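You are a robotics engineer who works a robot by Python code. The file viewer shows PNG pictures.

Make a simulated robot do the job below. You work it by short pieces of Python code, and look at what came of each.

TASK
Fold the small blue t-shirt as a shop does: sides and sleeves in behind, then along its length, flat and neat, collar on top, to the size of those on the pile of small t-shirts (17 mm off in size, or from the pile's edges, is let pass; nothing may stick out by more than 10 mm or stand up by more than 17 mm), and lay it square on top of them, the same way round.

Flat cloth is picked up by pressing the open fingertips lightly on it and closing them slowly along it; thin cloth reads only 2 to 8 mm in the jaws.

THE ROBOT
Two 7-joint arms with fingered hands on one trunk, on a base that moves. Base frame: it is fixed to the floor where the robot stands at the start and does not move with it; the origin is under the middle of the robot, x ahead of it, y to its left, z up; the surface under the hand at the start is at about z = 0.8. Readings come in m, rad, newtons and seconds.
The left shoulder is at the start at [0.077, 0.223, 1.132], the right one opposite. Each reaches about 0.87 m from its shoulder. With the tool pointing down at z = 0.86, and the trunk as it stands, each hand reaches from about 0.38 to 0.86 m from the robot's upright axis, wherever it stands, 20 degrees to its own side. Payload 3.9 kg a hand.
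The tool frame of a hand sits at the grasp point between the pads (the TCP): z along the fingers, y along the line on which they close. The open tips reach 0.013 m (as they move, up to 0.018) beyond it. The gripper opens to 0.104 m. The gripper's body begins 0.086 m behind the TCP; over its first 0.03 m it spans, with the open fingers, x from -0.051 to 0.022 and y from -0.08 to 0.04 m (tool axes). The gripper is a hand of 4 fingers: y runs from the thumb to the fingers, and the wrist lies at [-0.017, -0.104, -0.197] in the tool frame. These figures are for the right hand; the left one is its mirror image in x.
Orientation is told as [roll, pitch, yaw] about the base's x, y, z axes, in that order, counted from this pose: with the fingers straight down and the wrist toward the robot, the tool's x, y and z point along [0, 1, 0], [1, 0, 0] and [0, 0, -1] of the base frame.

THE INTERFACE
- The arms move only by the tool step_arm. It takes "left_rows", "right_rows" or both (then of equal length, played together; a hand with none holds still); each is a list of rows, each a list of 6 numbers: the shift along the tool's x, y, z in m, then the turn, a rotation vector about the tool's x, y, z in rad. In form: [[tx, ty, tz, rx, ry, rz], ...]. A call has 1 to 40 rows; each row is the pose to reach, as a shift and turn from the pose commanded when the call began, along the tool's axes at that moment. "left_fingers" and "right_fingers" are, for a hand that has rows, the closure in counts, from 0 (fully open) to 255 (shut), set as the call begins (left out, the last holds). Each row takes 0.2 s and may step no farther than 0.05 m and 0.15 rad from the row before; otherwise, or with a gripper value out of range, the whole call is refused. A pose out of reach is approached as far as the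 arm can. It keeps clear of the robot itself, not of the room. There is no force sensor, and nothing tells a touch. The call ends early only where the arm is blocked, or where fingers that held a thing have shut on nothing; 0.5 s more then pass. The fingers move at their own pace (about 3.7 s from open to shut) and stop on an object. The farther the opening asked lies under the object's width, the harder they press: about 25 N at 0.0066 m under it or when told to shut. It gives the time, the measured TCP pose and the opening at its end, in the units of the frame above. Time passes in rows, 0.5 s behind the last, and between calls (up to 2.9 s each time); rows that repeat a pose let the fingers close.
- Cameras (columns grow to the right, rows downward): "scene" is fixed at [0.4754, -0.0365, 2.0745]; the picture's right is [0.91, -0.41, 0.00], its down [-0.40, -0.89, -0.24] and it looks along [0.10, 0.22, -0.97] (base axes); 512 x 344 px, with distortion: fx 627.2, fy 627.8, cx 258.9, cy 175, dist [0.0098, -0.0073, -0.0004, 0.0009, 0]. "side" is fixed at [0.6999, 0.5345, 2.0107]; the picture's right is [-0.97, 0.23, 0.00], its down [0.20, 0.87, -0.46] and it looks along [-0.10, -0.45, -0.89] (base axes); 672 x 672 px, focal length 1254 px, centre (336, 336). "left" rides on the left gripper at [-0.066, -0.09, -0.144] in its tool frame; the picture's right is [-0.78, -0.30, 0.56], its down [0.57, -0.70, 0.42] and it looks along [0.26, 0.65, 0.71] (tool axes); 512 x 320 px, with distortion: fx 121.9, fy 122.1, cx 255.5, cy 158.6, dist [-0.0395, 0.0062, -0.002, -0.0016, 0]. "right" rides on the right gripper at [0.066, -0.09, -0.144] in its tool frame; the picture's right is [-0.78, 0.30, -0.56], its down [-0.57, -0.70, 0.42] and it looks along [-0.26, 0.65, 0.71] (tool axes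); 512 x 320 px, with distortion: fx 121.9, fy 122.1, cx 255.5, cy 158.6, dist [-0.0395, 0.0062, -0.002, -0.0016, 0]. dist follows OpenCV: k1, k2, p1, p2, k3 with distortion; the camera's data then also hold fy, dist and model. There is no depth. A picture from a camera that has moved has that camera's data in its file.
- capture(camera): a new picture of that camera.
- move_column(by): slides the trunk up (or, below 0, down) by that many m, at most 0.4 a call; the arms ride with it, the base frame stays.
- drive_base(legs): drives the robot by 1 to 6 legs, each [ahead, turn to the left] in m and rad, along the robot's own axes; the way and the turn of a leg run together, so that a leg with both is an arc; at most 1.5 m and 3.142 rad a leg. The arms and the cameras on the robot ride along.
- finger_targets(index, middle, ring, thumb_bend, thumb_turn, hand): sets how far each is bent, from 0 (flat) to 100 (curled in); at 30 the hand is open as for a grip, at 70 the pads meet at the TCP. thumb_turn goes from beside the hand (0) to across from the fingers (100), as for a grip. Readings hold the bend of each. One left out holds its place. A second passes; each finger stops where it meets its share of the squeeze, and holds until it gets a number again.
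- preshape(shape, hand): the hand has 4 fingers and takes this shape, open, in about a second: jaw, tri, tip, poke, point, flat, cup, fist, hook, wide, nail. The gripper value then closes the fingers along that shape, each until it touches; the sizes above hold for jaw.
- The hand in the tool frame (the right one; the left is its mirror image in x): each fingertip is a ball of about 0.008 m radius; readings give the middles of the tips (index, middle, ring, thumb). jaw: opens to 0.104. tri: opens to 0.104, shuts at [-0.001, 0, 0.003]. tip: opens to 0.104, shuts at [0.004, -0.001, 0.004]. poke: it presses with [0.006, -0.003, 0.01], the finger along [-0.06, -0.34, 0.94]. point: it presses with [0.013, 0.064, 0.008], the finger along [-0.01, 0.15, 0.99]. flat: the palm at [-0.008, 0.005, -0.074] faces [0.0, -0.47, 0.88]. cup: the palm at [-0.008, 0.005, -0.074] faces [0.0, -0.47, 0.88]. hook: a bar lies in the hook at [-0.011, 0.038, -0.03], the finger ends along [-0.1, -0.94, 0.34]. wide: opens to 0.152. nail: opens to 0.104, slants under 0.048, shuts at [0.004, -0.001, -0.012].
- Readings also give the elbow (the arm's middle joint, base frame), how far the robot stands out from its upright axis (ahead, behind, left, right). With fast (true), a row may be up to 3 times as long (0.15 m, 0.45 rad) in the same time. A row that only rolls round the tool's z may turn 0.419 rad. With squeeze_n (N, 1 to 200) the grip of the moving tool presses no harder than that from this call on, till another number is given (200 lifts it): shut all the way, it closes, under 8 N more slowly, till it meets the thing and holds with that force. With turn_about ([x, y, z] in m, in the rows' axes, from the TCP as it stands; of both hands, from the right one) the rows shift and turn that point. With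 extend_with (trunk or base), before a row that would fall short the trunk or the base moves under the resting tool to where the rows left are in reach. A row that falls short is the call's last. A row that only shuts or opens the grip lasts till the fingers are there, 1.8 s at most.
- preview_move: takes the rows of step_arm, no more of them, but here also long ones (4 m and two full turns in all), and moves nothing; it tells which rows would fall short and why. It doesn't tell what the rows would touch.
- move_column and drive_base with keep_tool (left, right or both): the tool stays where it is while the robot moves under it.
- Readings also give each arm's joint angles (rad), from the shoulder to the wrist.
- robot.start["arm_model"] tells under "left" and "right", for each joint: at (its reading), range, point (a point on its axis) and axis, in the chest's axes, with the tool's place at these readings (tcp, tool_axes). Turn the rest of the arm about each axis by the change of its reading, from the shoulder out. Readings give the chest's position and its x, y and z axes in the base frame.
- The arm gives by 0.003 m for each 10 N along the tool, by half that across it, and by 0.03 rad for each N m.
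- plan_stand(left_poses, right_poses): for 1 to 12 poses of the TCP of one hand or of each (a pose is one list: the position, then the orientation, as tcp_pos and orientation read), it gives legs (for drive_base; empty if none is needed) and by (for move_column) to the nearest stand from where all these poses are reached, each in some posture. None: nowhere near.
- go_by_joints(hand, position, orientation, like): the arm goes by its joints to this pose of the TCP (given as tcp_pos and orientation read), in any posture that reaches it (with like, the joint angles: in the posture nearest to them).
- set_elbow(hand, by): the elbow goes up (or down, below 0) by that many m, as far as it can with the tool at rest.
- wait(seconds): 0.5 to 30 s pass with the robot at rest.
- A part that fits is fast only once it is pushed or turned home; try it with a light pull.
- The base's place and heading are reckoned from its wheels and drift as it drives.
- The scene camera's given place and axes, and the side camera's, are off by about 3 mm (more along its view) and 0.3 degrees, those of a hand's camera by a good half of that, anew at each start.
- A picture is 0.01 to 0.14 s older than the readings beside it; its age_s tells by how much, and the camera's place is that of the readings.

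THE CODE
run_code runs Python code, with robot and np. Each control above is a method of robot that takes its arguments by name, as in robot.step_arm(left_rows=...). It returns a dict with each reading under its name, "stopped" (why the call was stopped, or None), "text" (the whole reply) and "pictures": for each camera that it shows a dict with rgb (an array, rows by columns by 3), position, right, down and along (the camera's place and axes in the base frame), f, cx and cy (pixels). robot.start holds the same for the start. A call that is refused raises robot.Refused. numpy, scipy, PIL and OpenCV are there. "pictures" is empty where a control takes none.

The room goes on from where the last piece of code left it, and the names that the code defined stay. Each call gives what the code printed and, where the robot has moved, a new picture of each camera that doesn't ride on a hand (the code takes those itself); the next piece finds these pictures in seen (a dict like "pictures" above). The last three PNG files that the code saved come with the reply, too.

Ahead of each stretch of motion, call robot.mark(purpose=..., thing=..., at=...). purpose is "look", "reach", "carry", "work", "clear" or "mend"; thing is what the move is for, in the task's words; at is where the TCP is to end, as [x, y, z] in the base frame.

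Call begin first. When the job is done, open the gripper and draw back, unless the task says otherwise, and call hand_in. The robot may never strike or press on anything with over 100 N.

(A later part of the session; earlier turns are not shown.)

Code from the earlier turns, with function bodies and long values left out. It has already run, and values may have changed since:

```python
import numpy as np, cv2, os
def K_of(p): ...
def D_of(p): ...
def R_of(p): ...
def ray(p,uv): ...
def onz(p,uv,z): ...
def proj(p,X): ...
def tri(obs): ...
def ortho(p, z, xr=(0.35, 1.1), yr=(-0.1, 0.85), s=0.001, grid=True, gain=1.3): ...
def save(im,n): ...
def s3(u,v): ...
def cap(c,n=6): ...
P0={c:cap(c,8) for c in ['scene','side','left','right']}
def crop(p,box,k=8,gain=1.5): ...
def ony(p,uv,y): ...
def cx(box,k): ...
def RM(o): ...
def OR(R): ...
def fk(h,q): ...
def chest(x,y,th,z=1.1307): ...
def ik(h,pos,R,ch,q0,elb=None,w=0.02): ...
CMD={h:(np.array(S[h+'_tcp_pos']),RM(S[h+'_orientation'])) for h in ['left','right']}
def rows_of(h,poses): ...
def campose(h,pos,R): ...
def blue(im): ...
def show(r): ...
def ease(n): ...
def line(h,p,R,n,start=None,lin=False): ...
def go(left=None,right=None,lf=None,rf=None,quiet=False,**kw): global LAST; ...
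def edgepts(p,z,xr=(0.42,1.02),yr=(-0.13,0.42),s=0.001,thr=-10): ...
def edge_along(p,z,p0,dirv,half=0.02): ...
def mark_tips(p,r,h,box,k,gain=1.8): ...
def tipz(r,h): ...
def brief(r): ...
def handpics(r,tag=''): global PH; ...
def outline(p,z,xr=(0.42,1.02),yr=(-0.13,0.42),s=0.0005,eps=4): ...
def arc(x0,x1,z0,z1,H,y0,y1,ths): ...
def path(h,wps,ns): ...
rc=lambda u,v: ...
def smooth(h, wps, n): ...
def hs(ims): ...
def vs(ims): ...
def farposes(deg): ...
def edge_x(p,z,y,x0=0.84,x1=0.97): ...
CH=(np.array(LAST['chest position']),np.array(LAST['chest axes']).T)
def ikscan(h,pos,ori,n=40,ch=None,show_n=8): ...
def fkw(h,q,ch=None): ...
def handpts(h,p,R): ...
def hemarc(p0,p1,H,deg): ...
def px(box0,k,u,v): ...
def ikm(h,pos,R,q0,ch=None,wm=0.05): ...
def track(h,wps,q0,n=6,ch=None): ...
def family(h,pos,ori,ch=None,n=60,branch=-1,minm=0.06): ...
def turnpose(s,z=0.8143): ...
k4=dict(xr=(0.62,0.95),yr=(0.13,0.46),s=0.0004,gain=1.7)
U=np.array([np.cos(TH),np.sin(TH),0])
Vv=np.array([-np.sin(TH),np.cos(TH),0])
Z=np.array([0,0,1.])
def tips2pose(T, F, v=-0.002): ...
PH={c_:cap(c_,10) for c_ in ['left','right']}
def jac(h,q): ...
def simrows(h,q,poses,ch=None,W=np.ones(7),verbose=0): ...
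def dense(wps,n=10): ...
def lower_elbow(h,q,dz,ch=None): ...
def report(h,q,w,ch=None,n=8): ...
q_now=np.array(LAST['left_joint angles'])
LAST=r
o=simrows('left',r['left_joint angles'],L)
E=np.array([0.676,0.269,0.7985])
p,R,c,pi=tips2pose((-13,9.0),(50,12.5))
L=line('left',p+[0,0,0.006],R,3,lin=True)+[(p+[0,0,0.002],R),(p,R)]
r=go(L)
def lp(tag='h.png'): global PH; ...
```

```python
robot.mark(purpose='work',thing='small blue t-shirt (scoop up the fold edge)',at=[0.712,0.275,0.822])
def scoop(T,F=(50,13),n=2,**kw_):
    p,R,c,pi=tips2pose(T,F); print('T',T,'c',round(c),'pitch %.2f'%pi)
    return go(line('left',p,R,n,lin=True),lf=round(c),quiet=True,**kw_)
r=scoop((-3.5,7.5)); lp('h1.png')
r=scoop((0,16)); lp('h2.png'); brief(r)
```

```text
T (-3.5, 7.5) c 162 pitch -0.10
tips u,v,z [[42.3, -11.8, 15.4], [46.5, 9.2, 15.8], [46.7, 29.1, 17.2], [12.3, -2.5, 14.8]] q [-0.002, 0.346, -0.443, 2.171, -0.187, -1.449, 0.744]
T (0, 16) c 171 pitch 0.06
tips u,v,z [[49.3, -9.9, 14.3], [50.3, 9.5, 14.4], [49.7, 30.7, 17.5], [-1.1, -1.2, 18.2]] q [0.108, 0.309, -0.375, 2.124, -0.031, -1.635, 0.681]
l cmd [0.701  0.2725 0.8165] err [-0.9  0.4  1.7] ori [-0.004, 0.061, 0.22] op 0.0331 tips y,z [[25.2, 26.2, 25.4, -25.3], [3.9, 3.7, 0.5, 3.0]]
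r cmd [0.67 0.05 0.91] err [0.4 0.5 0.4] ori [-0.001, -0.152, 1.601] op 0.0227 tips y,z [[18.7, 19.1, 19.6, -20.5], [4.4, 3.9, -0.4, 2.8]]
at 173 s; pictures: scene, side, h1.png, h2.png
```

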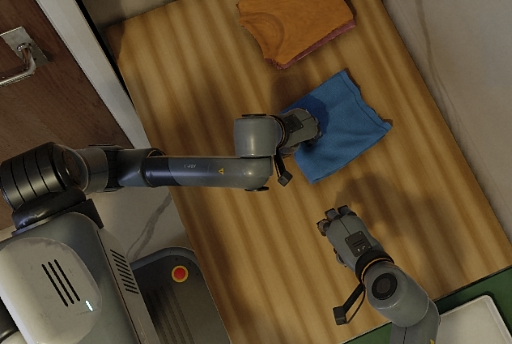

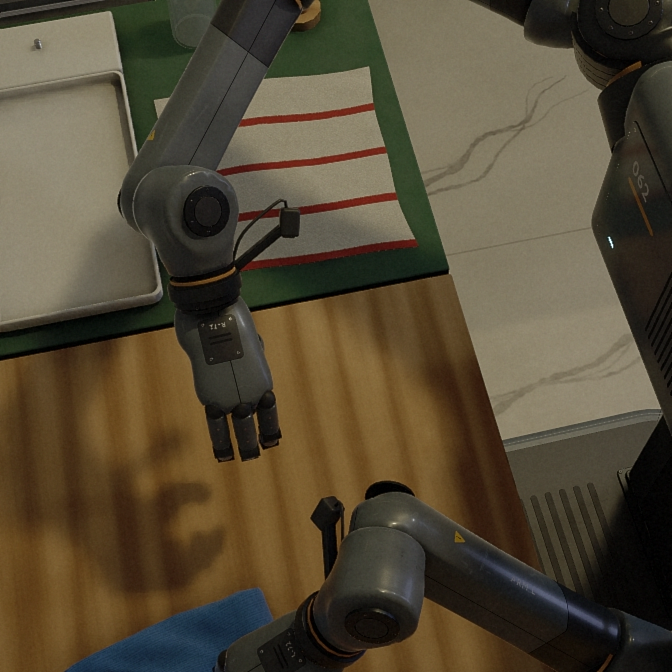

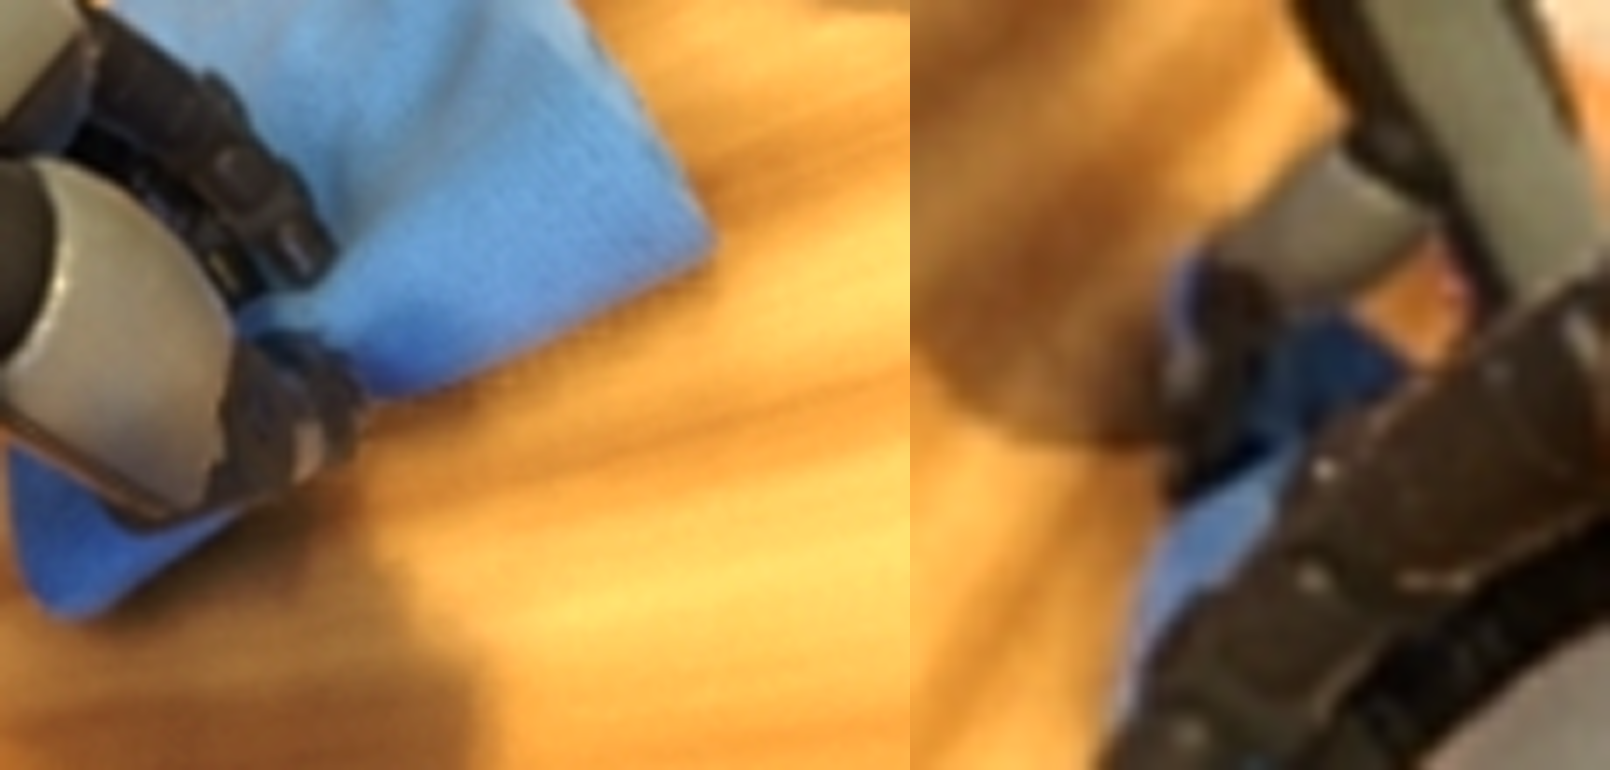

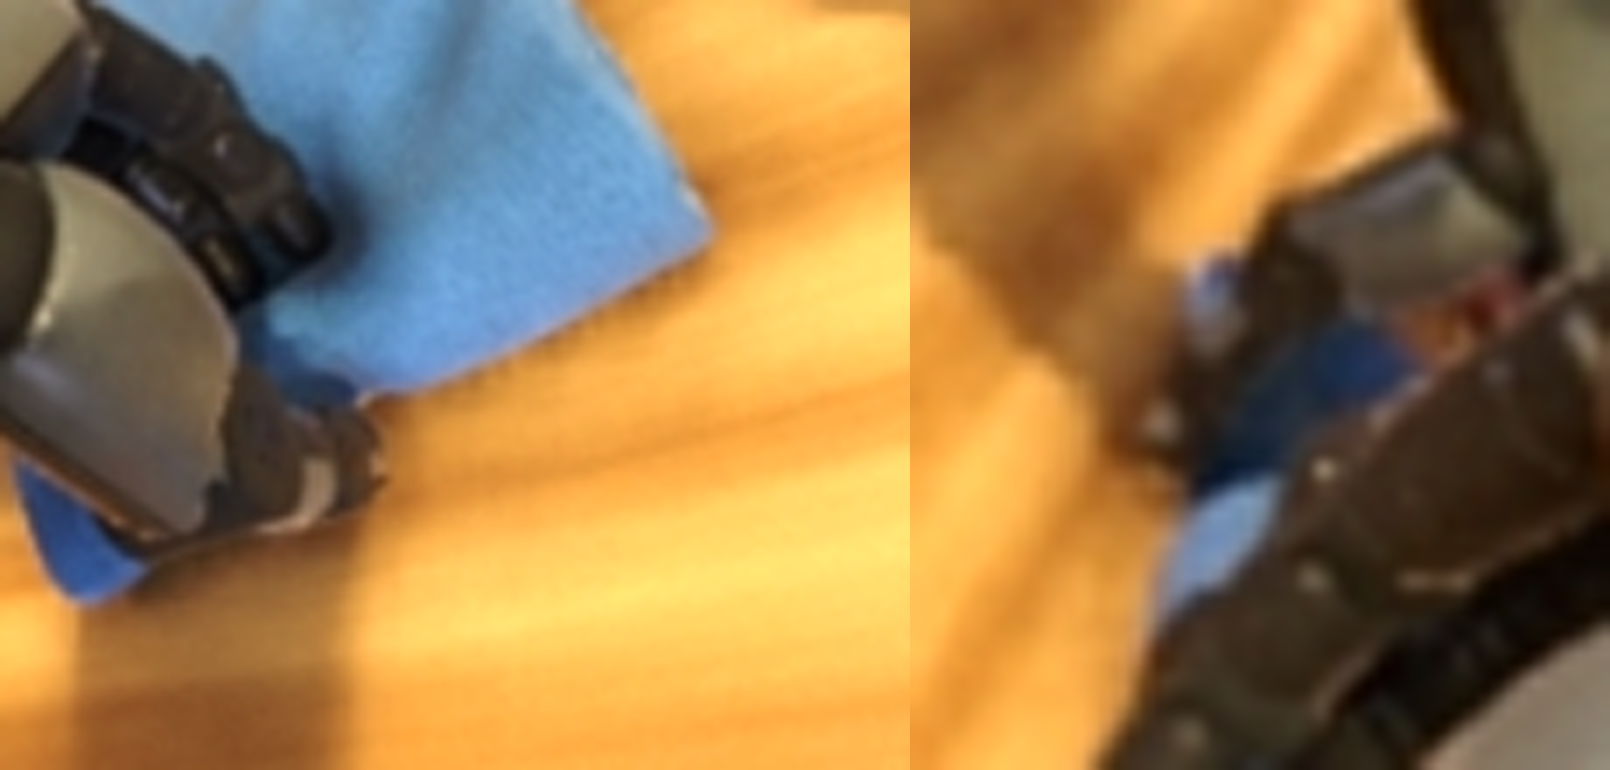

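```python
S={c_:cap(c_,20) for c_ in ['scene','side','left','right']}
def mark_pts(im,p,box,k,pts,col=(255,0,0)):
    im=im.copy()
    for uv in proj(p,pts): cv2.circle(im,(int((uv[0]-box[0]+0.5)*k),int((uv[1]-box[1]+0.5)*k)),3,col,-1)
    return im
def uvz(u,v,z): return E+U*u/1000+Vv*v/1000+Z*z/1000
bx=(228,155,300,228)
a=crop(S['left'],bx,12,3.2)
a=mark_pts(a,S['left'],bx,12,[uvz(0,v,10) for v in range(-80,81,10)])
a=mark_pts(a,S['left'],bx,12,[uvz(10,v,10) for v in range(-80,81,10)],(0,255,0))
a=mark_pts(a,S['left'],bx,12,[uvz(20,v,30) for v in range(-80,81,10)],(255,255,0))
bx2=(240,122,284,166)
b=crop(S['right'],bx2,20,3.0)
b=mark_pts(b,S['right'],bx2,20,[uvz(0,v,10) for v in range(-80,81,20)])
b=mark_pts(b,S['right'],bx2,20,[uvz(0,0,z) for z in range(0,41,10)],(0,255,0))
save(hs([a,b]),'a.png')
k5=dict(xr=(0.64,0.80),yr=(0.17,0.37),s=0.00025,gain=2.0)
save(hs([ortho(S['scene'],0.81,**k5),ortho(S['side'],0.81,**k5)]),'b.png')
```

```text
at 173 s; pictures: a.png, b.png
```

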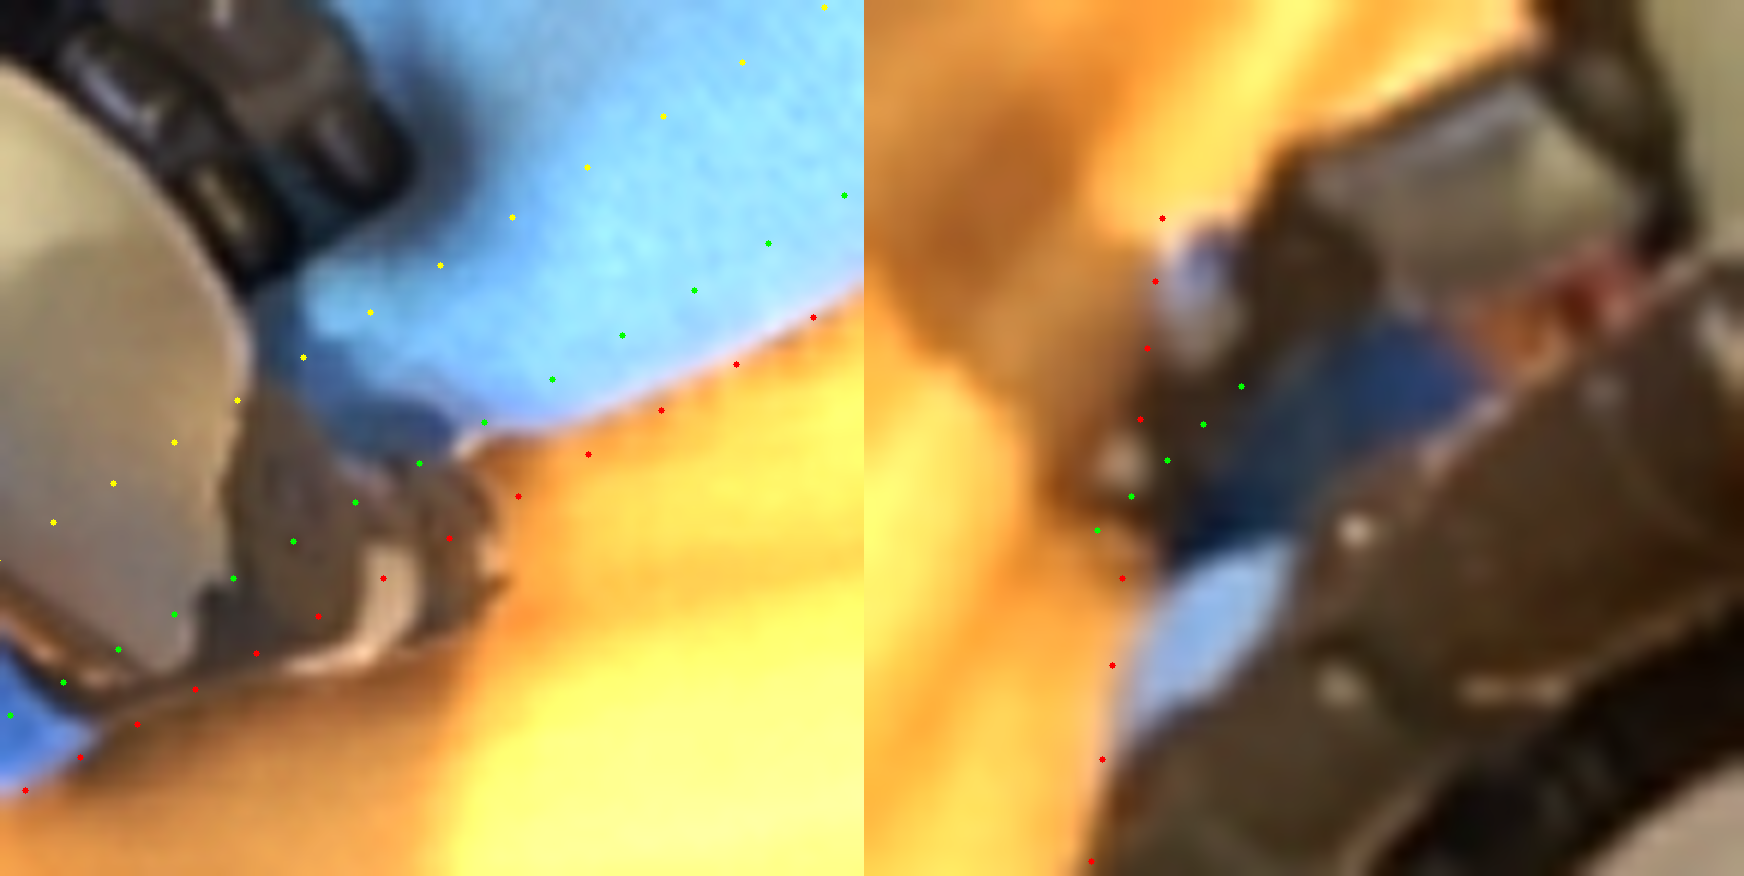

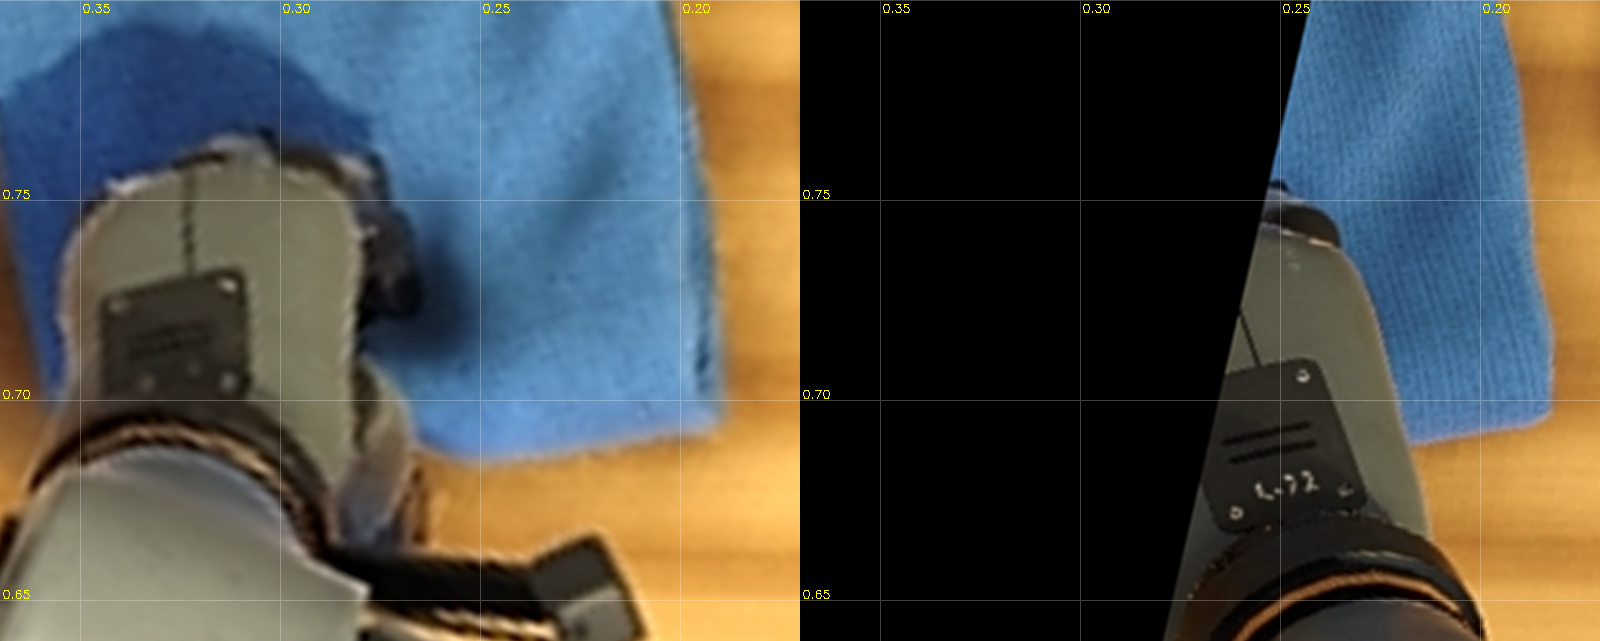

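```python
r=scoop((1,12),F=(50,13.3),n=1)
r=scoop((8,13),F=(50,13.3),n=2); lp('h1.png')
r=scoop((13,25),F=(50,13.3),n=3); lp('h2.png'); brief(r); print(r['left_elbow'])
S={c_:cap(c_,8) for c_ in ['scene','side']}
save(hs([ortho(S['scene'],0.81,**k5),ortho(S['side'],0.81,**k5)]),'b.png')
```

```text
T (1, 12) c 173 pitch -0.03
T (8, 13) c 190 pitch -0.01
tips u,v,z [[42.4, -10.2, 15.9], [47.0, 8.5, 16.9], [46.3, 29.2, 16.8], [23.4, -2.9, 19.4]] q [0.072, 0.321, -0.4, 2.135, -0.091, -1.55, 0.702]
T (13, 25) c 198 pitch 0.31
tips u,v,z [[49.3, -9.6, 15.3], [50.3, 9.1, 14.3], [51.1, 28.3, 18.7], [12.0, -2.5, 27.9]] q [0.284, 0.26, -0.278, 1.97, 0.157, -1.866, 0.623]
l cmd [0.7082 0.2742 0.821 ] err [ 0.3 -0.1  1.7] ori [0.002, 0.304, 0.216] op 0.022 tips y,z [[18.4, 19.6, 19.0, -21.0], [3.5, 4.3, -0.1, 2.7]]
r cmd [0.67 0.05 0.91] err [0.7 0.5 0.2] ori [-0.001, -0.152, 1.601] op 0.0227 tips y,z [[18.7, 19.1, 19.6, -20.5], [4.4, 3.9, -0.4, 2.8]]
[0.372, 0.3621, 0.871]
at 180 s; pictures: scene, side, h1.png, h2.png, b.png
```

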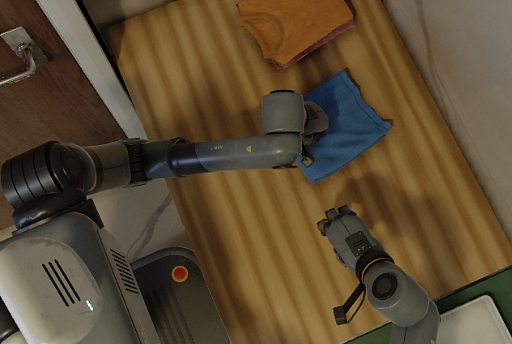

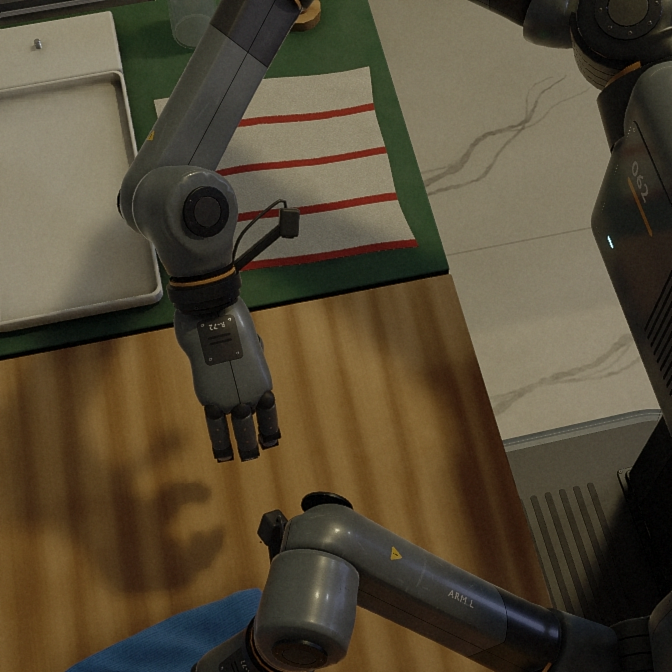

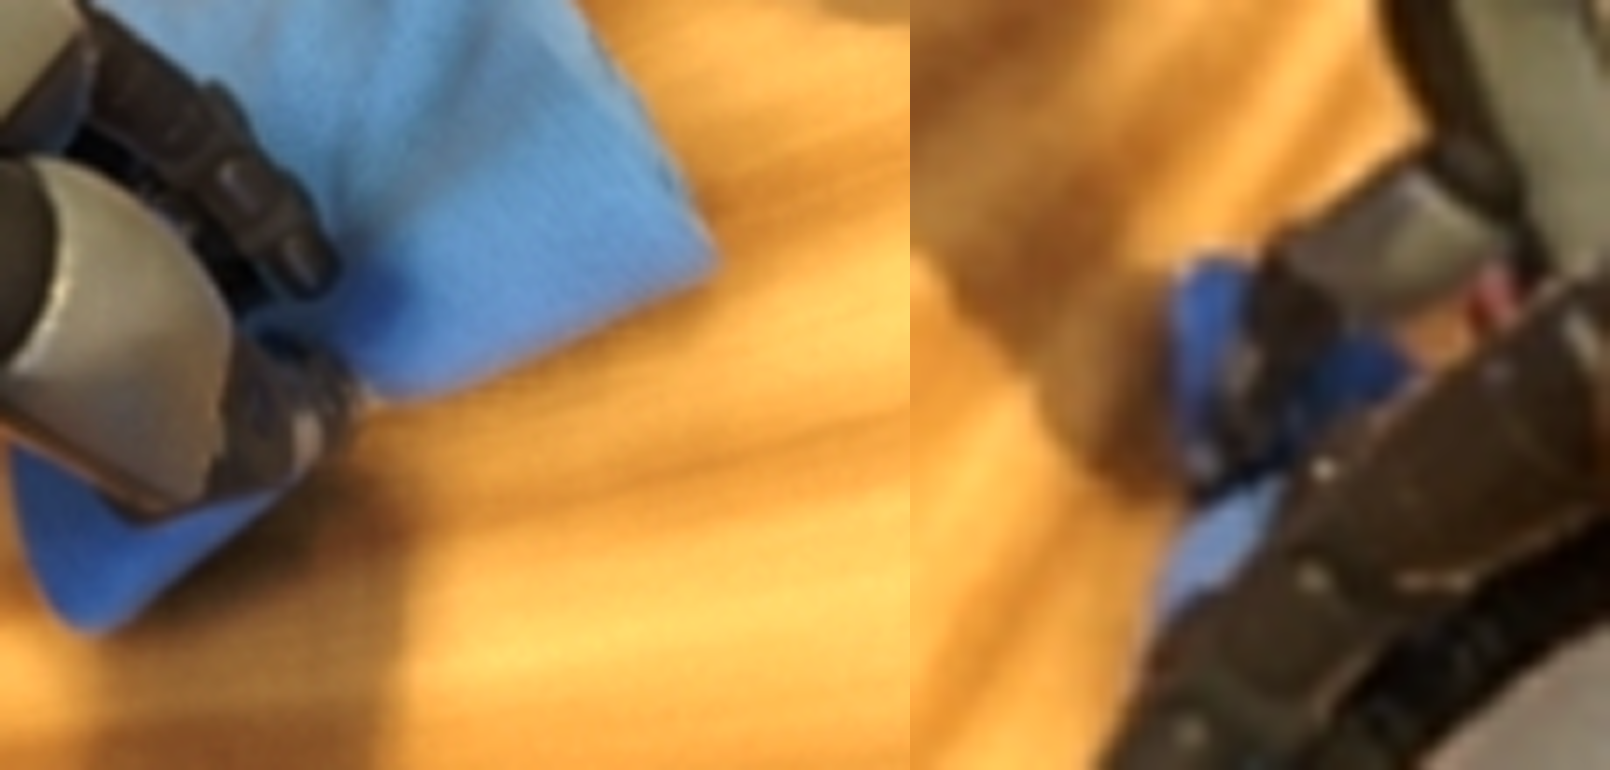

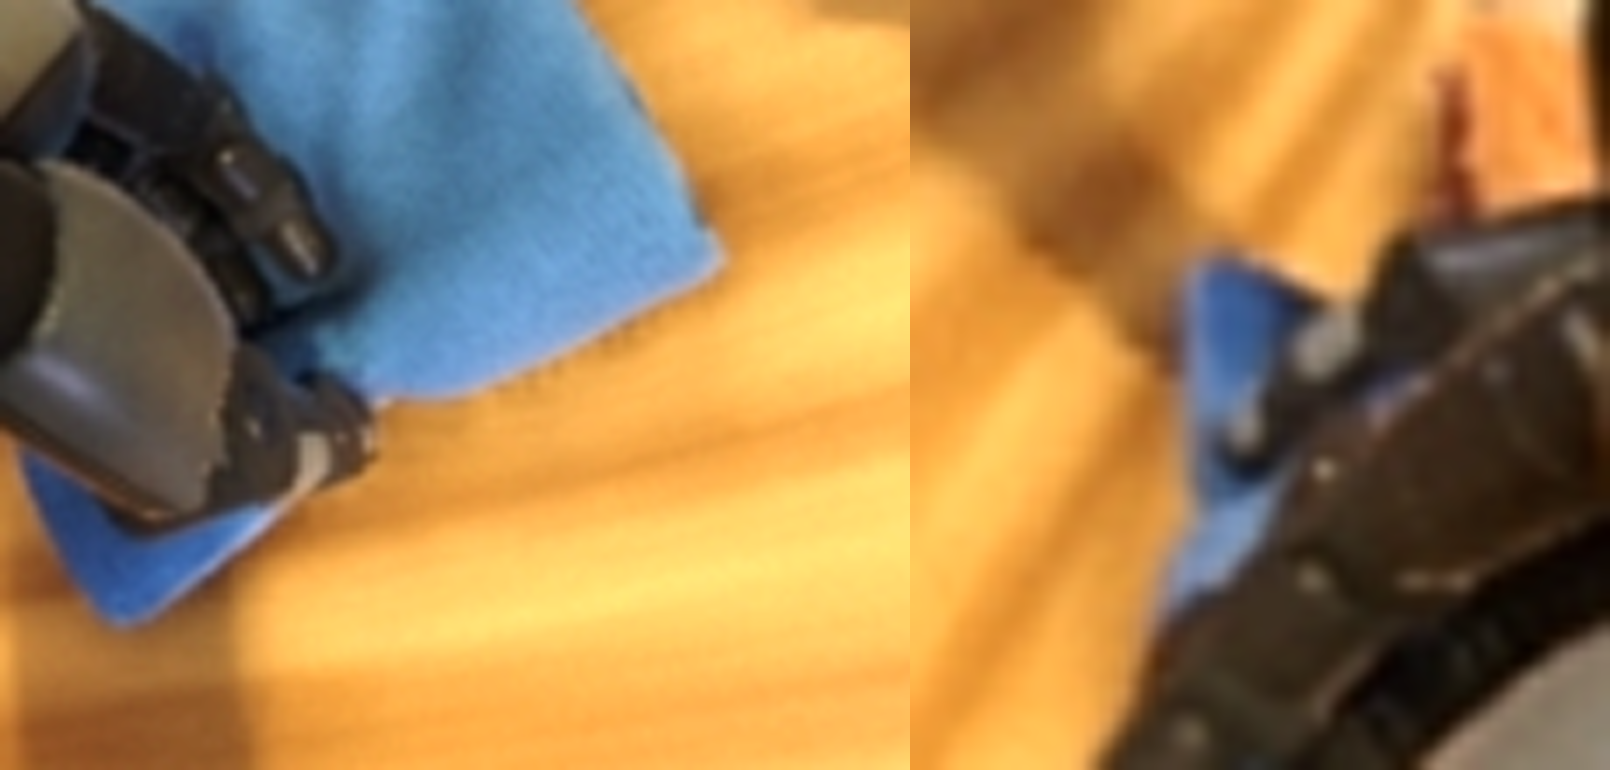

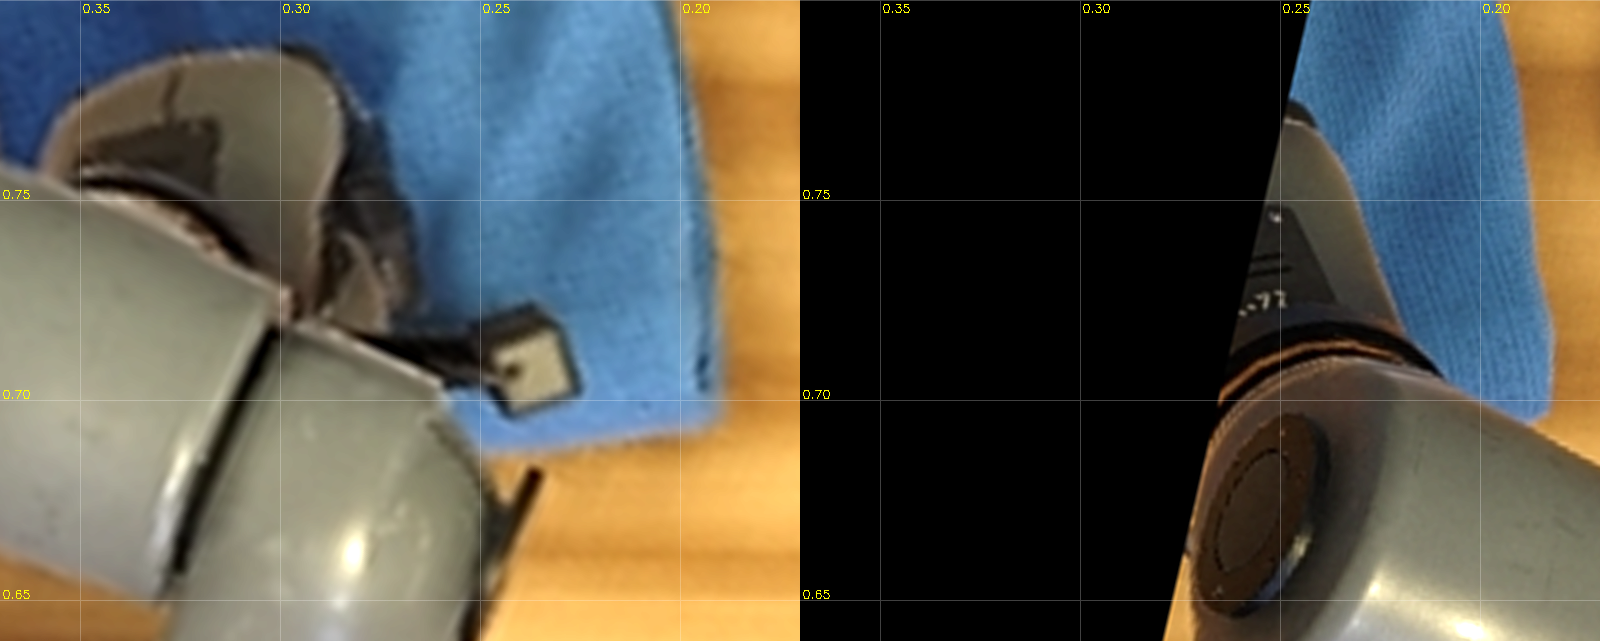

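```python
S={c_:cap(c_,24) for c_ in ['left','right']}
bx=(212,155,300,230)
a=crop(S['left'],bx,11,3.2)
a=mark_pts(a,S['left'],bx,11,[uvz(0,v,12) for v in range(-80,81,10)])
a=mark_pts(a,S['left'],bx,11,[uvz(10,v,12) for v in range(-80,81,10)],(0,255,0))
a=mark_pts(a,S['left'],bx,11,[uvz(20,v,12) for v in range(-80,81,10)],(255,255,0))
bx2=(244,124,284,165)
b=crop(S['right'],bx2,20,3.0)
b=mark_pts(b,S['right'],bx2,20,[uvz(0,v,10) for v in range(-80,81,20)])
b=mark_pts(b,S['right'],bx2,20,[uvz(12,0,z) for z in range(0,41,10)],(0,255,0))
save(hs([a,b]),'a.png')
print(r['text'])
```

```text
time: 179.7
left_tcp_pos: [0.7085, 0.2741, 0.8227]
left_orientation: [0.002, 0.304, 0.216]
left_opening: 0.022
left_shape: jaw
left_bend: [62.0, 61.0, 62.0, 62.0, 100.0]
left_fingertips: [[-0.0074, 0.0184, 0.0035], [0.0113, 0.0196, 0.0043], [0.0305, 0.019, -0.0001], [-0.0005, -0.021, 0.0027]]
left_joint angles: [0.284, 0.26, -0.278, 1.97, 0.157, -1.866, 0.623]
left_elbow: [0.372, 0.3621, 0.871]
right_tcp_pos: [0.6707, 0.0505, 0.9102]
right_orientation: [-0.001, -0.152, 1.601]
right_opening: 0.0227
right_shape: jaw
right_bend: [61.0, 61.0, 61.0, 61.0, 100.0]
right_fingertips: [[0.0079, 0.0187, 0.0044], [-0.0103, 0.0191, 0.0039], [-0.0311, 0.0196, -0.0004], [-0.0008, -0.0205, 0.0028]]
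right_joint angles: [1.253, 1.157, -1.424, 1.758, -0.852, 0.787, 1.997]
right_elbow: [0.482, -0.349, 1.146]
left joints allow a turn about the tool's z of: [3.84, -0.349]
trunk travel left (down, up): [-0.585, 0.355]
robot x, y, heading: [0.1853, 0.0767, 0.004]
stands out: [0.58, 0.24, 0.35, 0.5]
chest position: [0.1887, 0.0778, 1.1326]
chest axes: [[1.0, 0.0036, -0.0001], [-0.0036, 1.0, 0.0002], [0.0001, -0.0002, 1.0]]
at 180 s; pictures: a.png
```

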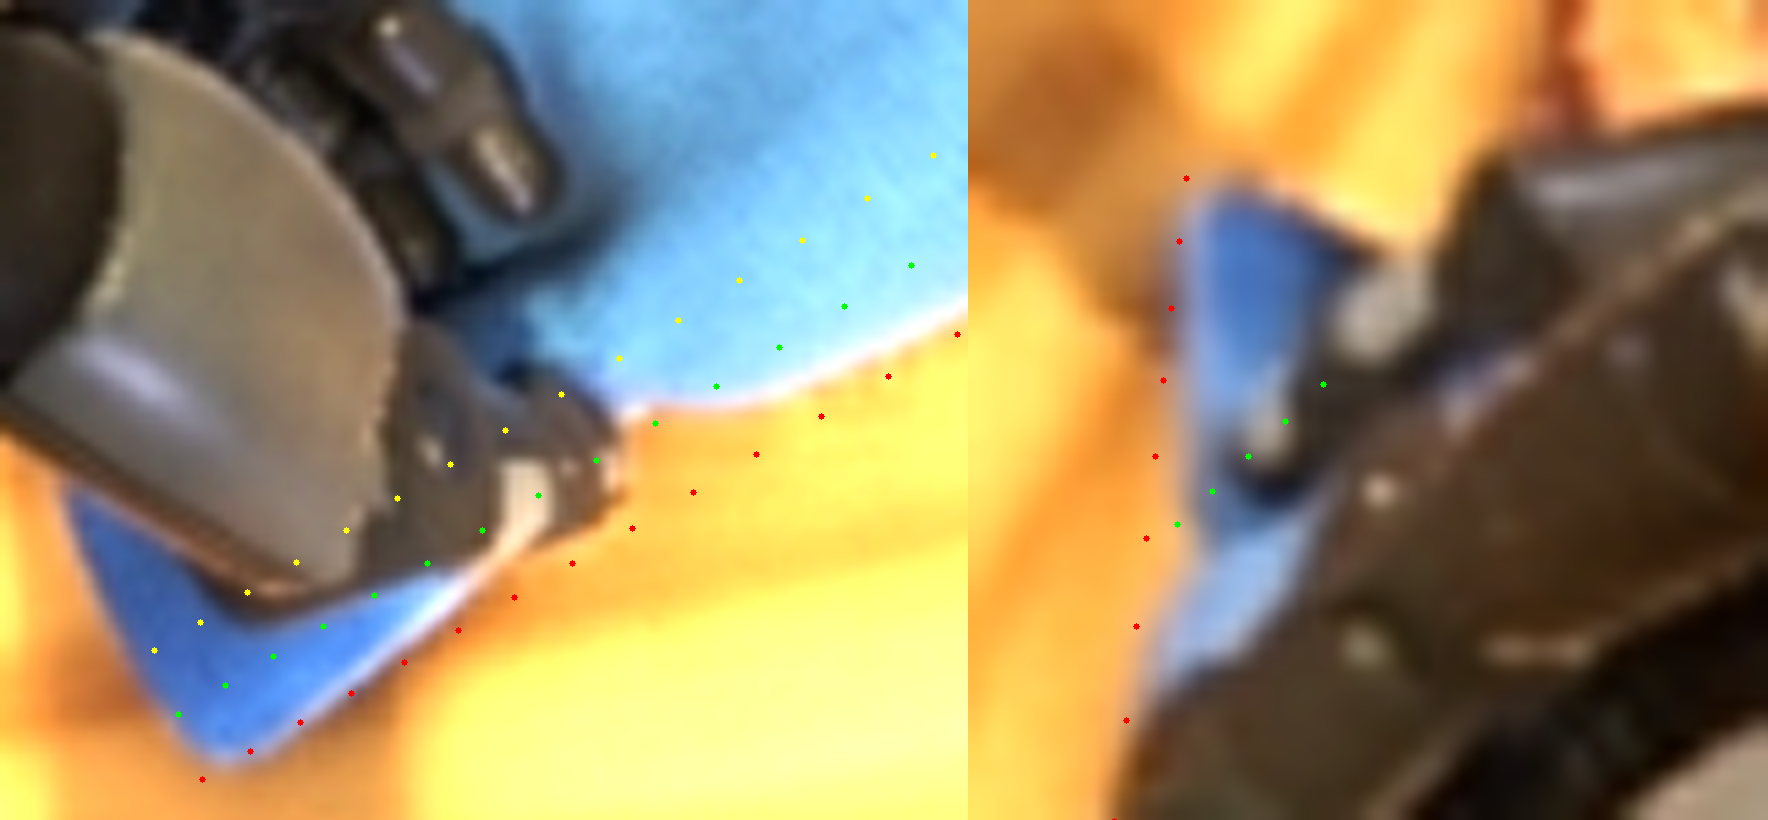

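```python
q_now=np.array(LAST['left_joint angles'])
def keep_sim(q,pose,d,ch0=None,n=10):
    ch0=ch0 or CH
    for s in np.arange(1,n+1)/n:
        ch=(ch0[0]+np.array(d)*s,ch0[1]); q=simrows('left',q,[pose],ch)[0][0]
    return q,ch
for d in ([0,0,0.22],[0,0,0.32],[-0.18,0,0.12],[-0.18,0,0.2],[-0.28,0,0.0],[-0.28,0,0.1]):
    q,ch=keep_sim(q_now,(np.array([0.708,0.274,0.822]),RM((0,0.15,0.22))),[0,0,d[2]])
    print('d',d,np.round(q,2))
    ch=(ch[0]+[d[0],0,0],ch[1])
    w=[((0.708+d[0],0.274,0.822),(0,0.15,0.22)),((0.55+d[0]/2,0.30,0.82),(0,0.1,0.1)),((0.415,0.32,0.82),(0,0.1,0.0)),((0.405,0.32,0.80),(0,-0.6,0.0)),((0.405,0.32,0.805),(0,-0.9,0.0)),((0.42,0.32,0.83),(0,-0.3,0.0)),((0.55,0.32,1.0),(0,-0.5,0.1))]
    report('left',q,w,ch)
sc_=cap('scene',12); sd_=cap('side',6)
save(hs([ortho(sc_,0.80,xr=(0.3,0.6),yr=(-0.15,0.72),s=0.0007,gain=1.7)]),'a.png')
```

```text
d [0, 0, 0.22] [ 0.05  0.26 -0.46  1.55 -0.08 -1.1   0.77]
   ((0.55, 0.3, 0.82), (0, 0.1, 0.1)) [-0.47  0.43 -0.5   1.98 -0.21 -0.92  0.73] elb [0.141 0.403 1.105] maxy 0.403
   ((0.415, 0.32, 0.82), (0, 0.1, 0.0)) [-0.9   0.56 -0.47  2.13 -0.34 -0.63  0.72] elb [0.036 0.415 1.19 ] maxy 0.416
   ((0.405, 0.32, 0.8), (0, -0.6, 0.0)) [-1.04 -0.19 -0.05  1.61 -0.61  0.68  0.36] elb [0.035 0.213 1.174] maxy 0.391
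   ((0.405, 0.32, 0.805), (0, -0.9, 0.0)) [-0.9  -0.19  0.02  1.35 -0.45  1.09  0.21] elb [0.06  0.223 1.146] maxy 0.223
   ((0.42, 0.32, 0.83), (0, -0.3, 0.0)) [-1.12  0.06 -0.24  1.94 -0.79  0.11  0.7 ] elb [0.001 0.267 1.199] maxy 0.267
   ((0.55, 0.32, 1.0), (0, -0.5, 0.1)) [-0.95  0.23 -0.36  2.36 -0.76 -0.35  0.81] elb [0.023 0.325 1.17 ] maxy 0.325
d [0, 0, 0.32] [ 0.13  0.2  -0.5   1.14 -0.15 -0.8   0.87]
   ((0.55, 0.3, 0.82), (0, 0.1, 0.1)) [-0.37  0.36 -0.53  1.58 -0.32 -0.66  0.86] elb [0.168 0.386 1.188] maxy 0.386
   ((0.415, 0.32, 0.82), (0, 0.1, 0.0)) [-0.73  0.45 -0.5   1.72 -0.5  -0.42  0.88] elb [0.07  0.394 1.244] maxy 0.396
   ((0.405, 0.32, 0.8), (0, -0.6, 0.0)) [-0.7  -0.24  0.2   1.09 -0.62  0.89  0.25] elb [0.106 0.225 1.213] maxy 0.357
   ((0.405, 0.32, 0.805), (0, -0.9, 0.0)) [-0.46 -0.14  0.24  0.64 -0.42  1.38  0.08] elb [0.157 0.261 1.181] maxy 0.261
   ((0.42, 0.32, 0.83), (0, -0.3, 0.0)) [-0.89 -0.18 -0.01  1.51 -0.89  0.36  0.62] elb [0.062 0.225 1.243] maxy 0.246
   ((0.55, 0.32, 1.0), (0, -0.5, 0.1)) [-0.9  -0.06 -0.22  1.99 -0.98 -0.01  0.87] elb [0.05  0.251 1.246] maxy 0.251
d [-0.18, 0, 0.12] [ 0.06  0.29 -0.41  1.84 -0.02 -1.39  0.7 ]
   ((0.4600000000000001, 0.3, 0.82), (0, 0.1, 0.1)) [-0.2   0.4  -0.4   2.08 -0.01 -1.27  0.6 ] elb [0.043 0.403 0.982] maxy 0.403
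   ((0.415, 0.32, 0.82), (0, 0.1, 0.0)) [-0.36  0.49 -0.36  2.21  0.07 -1.19  0.49] elb [-0.005  0.426  1.002] maxy 0.426
   ((0.405, 0.32, 0.8), (0, -0.6, 0.0)) [-0.78  0.01 -0.22  1.95 -0.57  0.05  0.5 ] elb [-0.109  0.277  1.025] maxy 0.420
   ((0.405, 0.32, 0.805), (0, -0.9, 0.0)) [-0.76 -0.17 -0.1   1.76 -0.5   0.52  0.31] elb [-0.092  0.232  1.021] maxy 0.268
   ((0.42, 0.32, 0.83), (0, -0.3, 0.0)) [-0.61  0.42 -0.36  2.18 -0.33 -0.61  0.63] elb [-0.077  0.397  1.022] maxy 0.397
   ((0.55, 0.32, 1.0), (0, -0.5, 0.1)) [-0.15  0.4  -0.3   2.26 -0.26 -1.    0.63] elb [0.059 0.405 0.981] maxy 0.405
d [-0.18, 0, 0.2] [ 0.04  0.27 -0.45  1.62 -0.07 -1.16  0.75]
   ((0.4600000000000001, 0.3, 0.82), (0, 0.1, 0.1)) [-0.2   0.39 -0.46  1.85 -0.06 -1.04  0.66] elb [0.041 0.399 1.061] maxy 0.399
   ((0.415, 0.32, 0.82), (0, 0.1, 0.0)) [-0.34  0.5  -0.44  1.98  0.01 -0.96  0.57] elb [-0.001  0.427  1.081] maxy 0.427
   ((0.405, 0.32, 0.8), (0, -0.6, 0.0)) [-0.66 -0.14 -0.07  1.62 -0.66  0.28  0.47] elb [-0.07   0.245  1.085] maxy 0.419
   ((0.405, 0.32, 0.805), (0, -0.9, 0.0)) [-0.58 -0.23  0.06  1.4  -0.52  0.73  0.26] elb [-0.045  0.227  1.077] maxy 0.239
   ((0.42, 0.32, 0.83), (0, -0.3, 0.0)) [-0.57  0.34 -0.37  1.89 -0.51 -0.4   0.77] elb [-0.065  0.378  1.088] maxy 0.378
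   ((0.55, 0.32, 1.0), (0, -0.5, 0.1)) [-0.24  0.37 -0.34  2.08 -0.41 -0.75  0.75] elb [0.032 0.395 1.061] maxy 0.395
d [-0.28, 0, 0.0] [ 0.19  0.29 -0.33  2.06  0.05 -1.73  0.65]
   ((0.41000000000000003, 0.3, 0.82), (0, 0.1, 0.1)) [ 0.08  0.35 -0.28  2.17  0.12 -1.64  0.52] elb [0.03  0.393 0.861] maxy 0.393
   ((0.415, 0.32, 0.82), (0, 0.1, 0.0)) [ 0.07  0.4  -0.21  2.16  0.23 -1.6   0.4 ] elb [0.029 0.407 0.866] maxy 0.407
   ((0.405, 0.32, 0.8), (0, -0.6, 0.0)) [-0.47  0.21 -0.26  2.19 -0.33 -0.49  0.45] elb [-0.136  0.348  0.867] maxy 0.407
   ((0.405, 0.32, 0.805), (0, -0.9, 0.0)) [-0.56 -0.03 -0.19  2.04 -0.45  0.03  0.37] elb [-0.153  0.278  0.871] maxy 0.340
   ((0.42, 0.32, 0.83), (0, -0.3, 0.0)) [-0.2   0.41 -0.26  2.28 -0.03 -1.09  0.46] elb [-0.055  0.409  0.864] maxy 0.409
   ((0.55, 0.32, 1.0), (0, -0.5, 0.1)) [ 0.37  0.4  -0.19  2.07 -0.02 -1.29  0.52] elb [0.115 0.4   0.893] maxy 0.409
d [-0.28, 0, 0.1] [ 0.07  0.29 -0.4   1.89 -0.01 -1.44  0.69]
   ((0.41000000000000003, 0.3, 0.82), (0, 0.1, 0.1)) [-0.03  0.38 -0.37  1.98  0.06 -1.34  0.57] elb [-0.005  0.398  0.959] maxy 0.398
   ((0.415, 0.32, 0.82), (0, 0.1, 0.0)) [-0.03  0.44 -0.32  1.98  0.18 -1.29  0.45] elb [-0.004  0.415  0.966] maxy 0.415
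   ((0.405, 0.32, 0.8), (0, -0.6, 0.0)) [-0.46  0.09 -0.21  1.85 -0.5  -0.18  0.54] elb [-0.132  0.314  0.962] maxy 0.414
   ((0.405, 0.32, 0.805), (0, -0.9, 0.0)) [-0.48 -0.17 -0.05  1.69 -0.53  0.33  0.36] elb [-0.125  0.245  0.964] maxy 0.302
   ((0.42, 0.32, 0.83), (0, -0.3, 0.0)) [-0.26  0.43 -0.35  2.03 -0.16 -0.78  0.59] elb [-0.076  0.412  0.968] maxy 0.412
   ((0.55, 0.32, 1.0), (0, -0.5, 0.1)) [ 0.18  0.4  -0.27  1.97 -0.15 -1.02  0.62] elb [0.062 0.402 0.972] maxy 0.412
at 180 s; pictures: a.png
```

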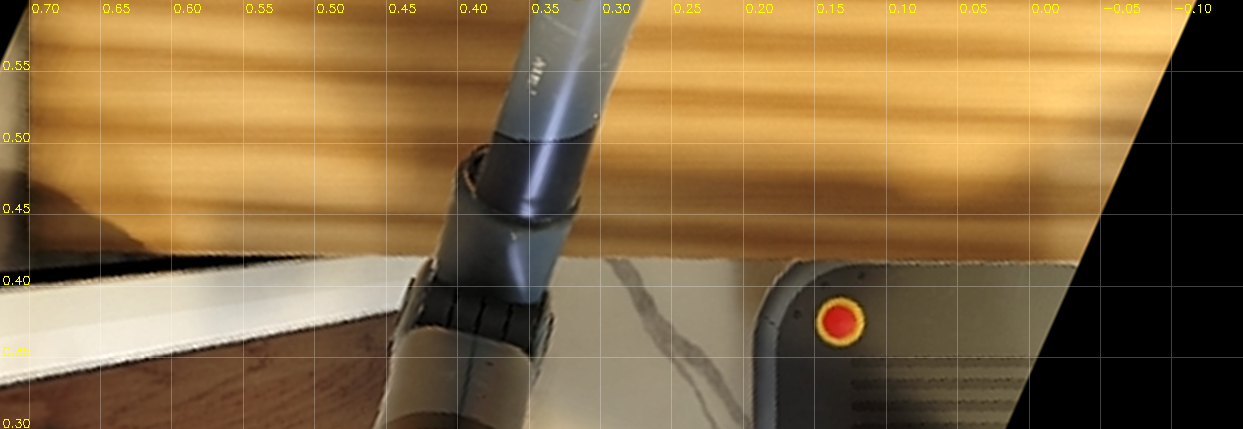

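```python
S={c_:cap(c_,8) for c_ in ['left','right']}
def draw3(p,k,gain,segs):
    im=crop(p,(0,0,p['rgb'].shape[1],p['rgb'].shape[0]),k,gain)
    for a,b,col in segs:
        pts=np.linspace(a,b,30); uv=proj(p,pts)
        for u_ in uv:
            if 0<=u_[0]<p['rgb'].shape[1] and 0<=u_[1]<p['rgb'].shape[0]: cv2.circle(im,(int(u_[0]*k),int(u_[1]*k)),2,col,-1)
    return im
segs=[((-0.35,-0.2,0),(-0.35,0.6,0),(255,0,0)),((-0.35,0.61,0),(-0.35,0.61,1.2),(255,0,0)),((-0.6,-0.2,0),(-0.6,0.6,0),(0,255,0)),((-0.6,0.61,0),(0.3,0.61,0),(0,255,255))]
save(vs([draw3(S['right'],2.5,1.8,segs),draw3(S['left'],2.5,1.5,segs)]),'a.png')
save(vs([draw3(P0['right'],2,1.8,segs),draw3(P0['left'],2,1.5,segs)]),'b.png')
save(hs([draw3(sc_,2,1.5,segs),draw3(sd_,1.03,1.5,segs)]),'c.png')
```

```text
at 180 s; pictures: a.png, b.png, c.png
```

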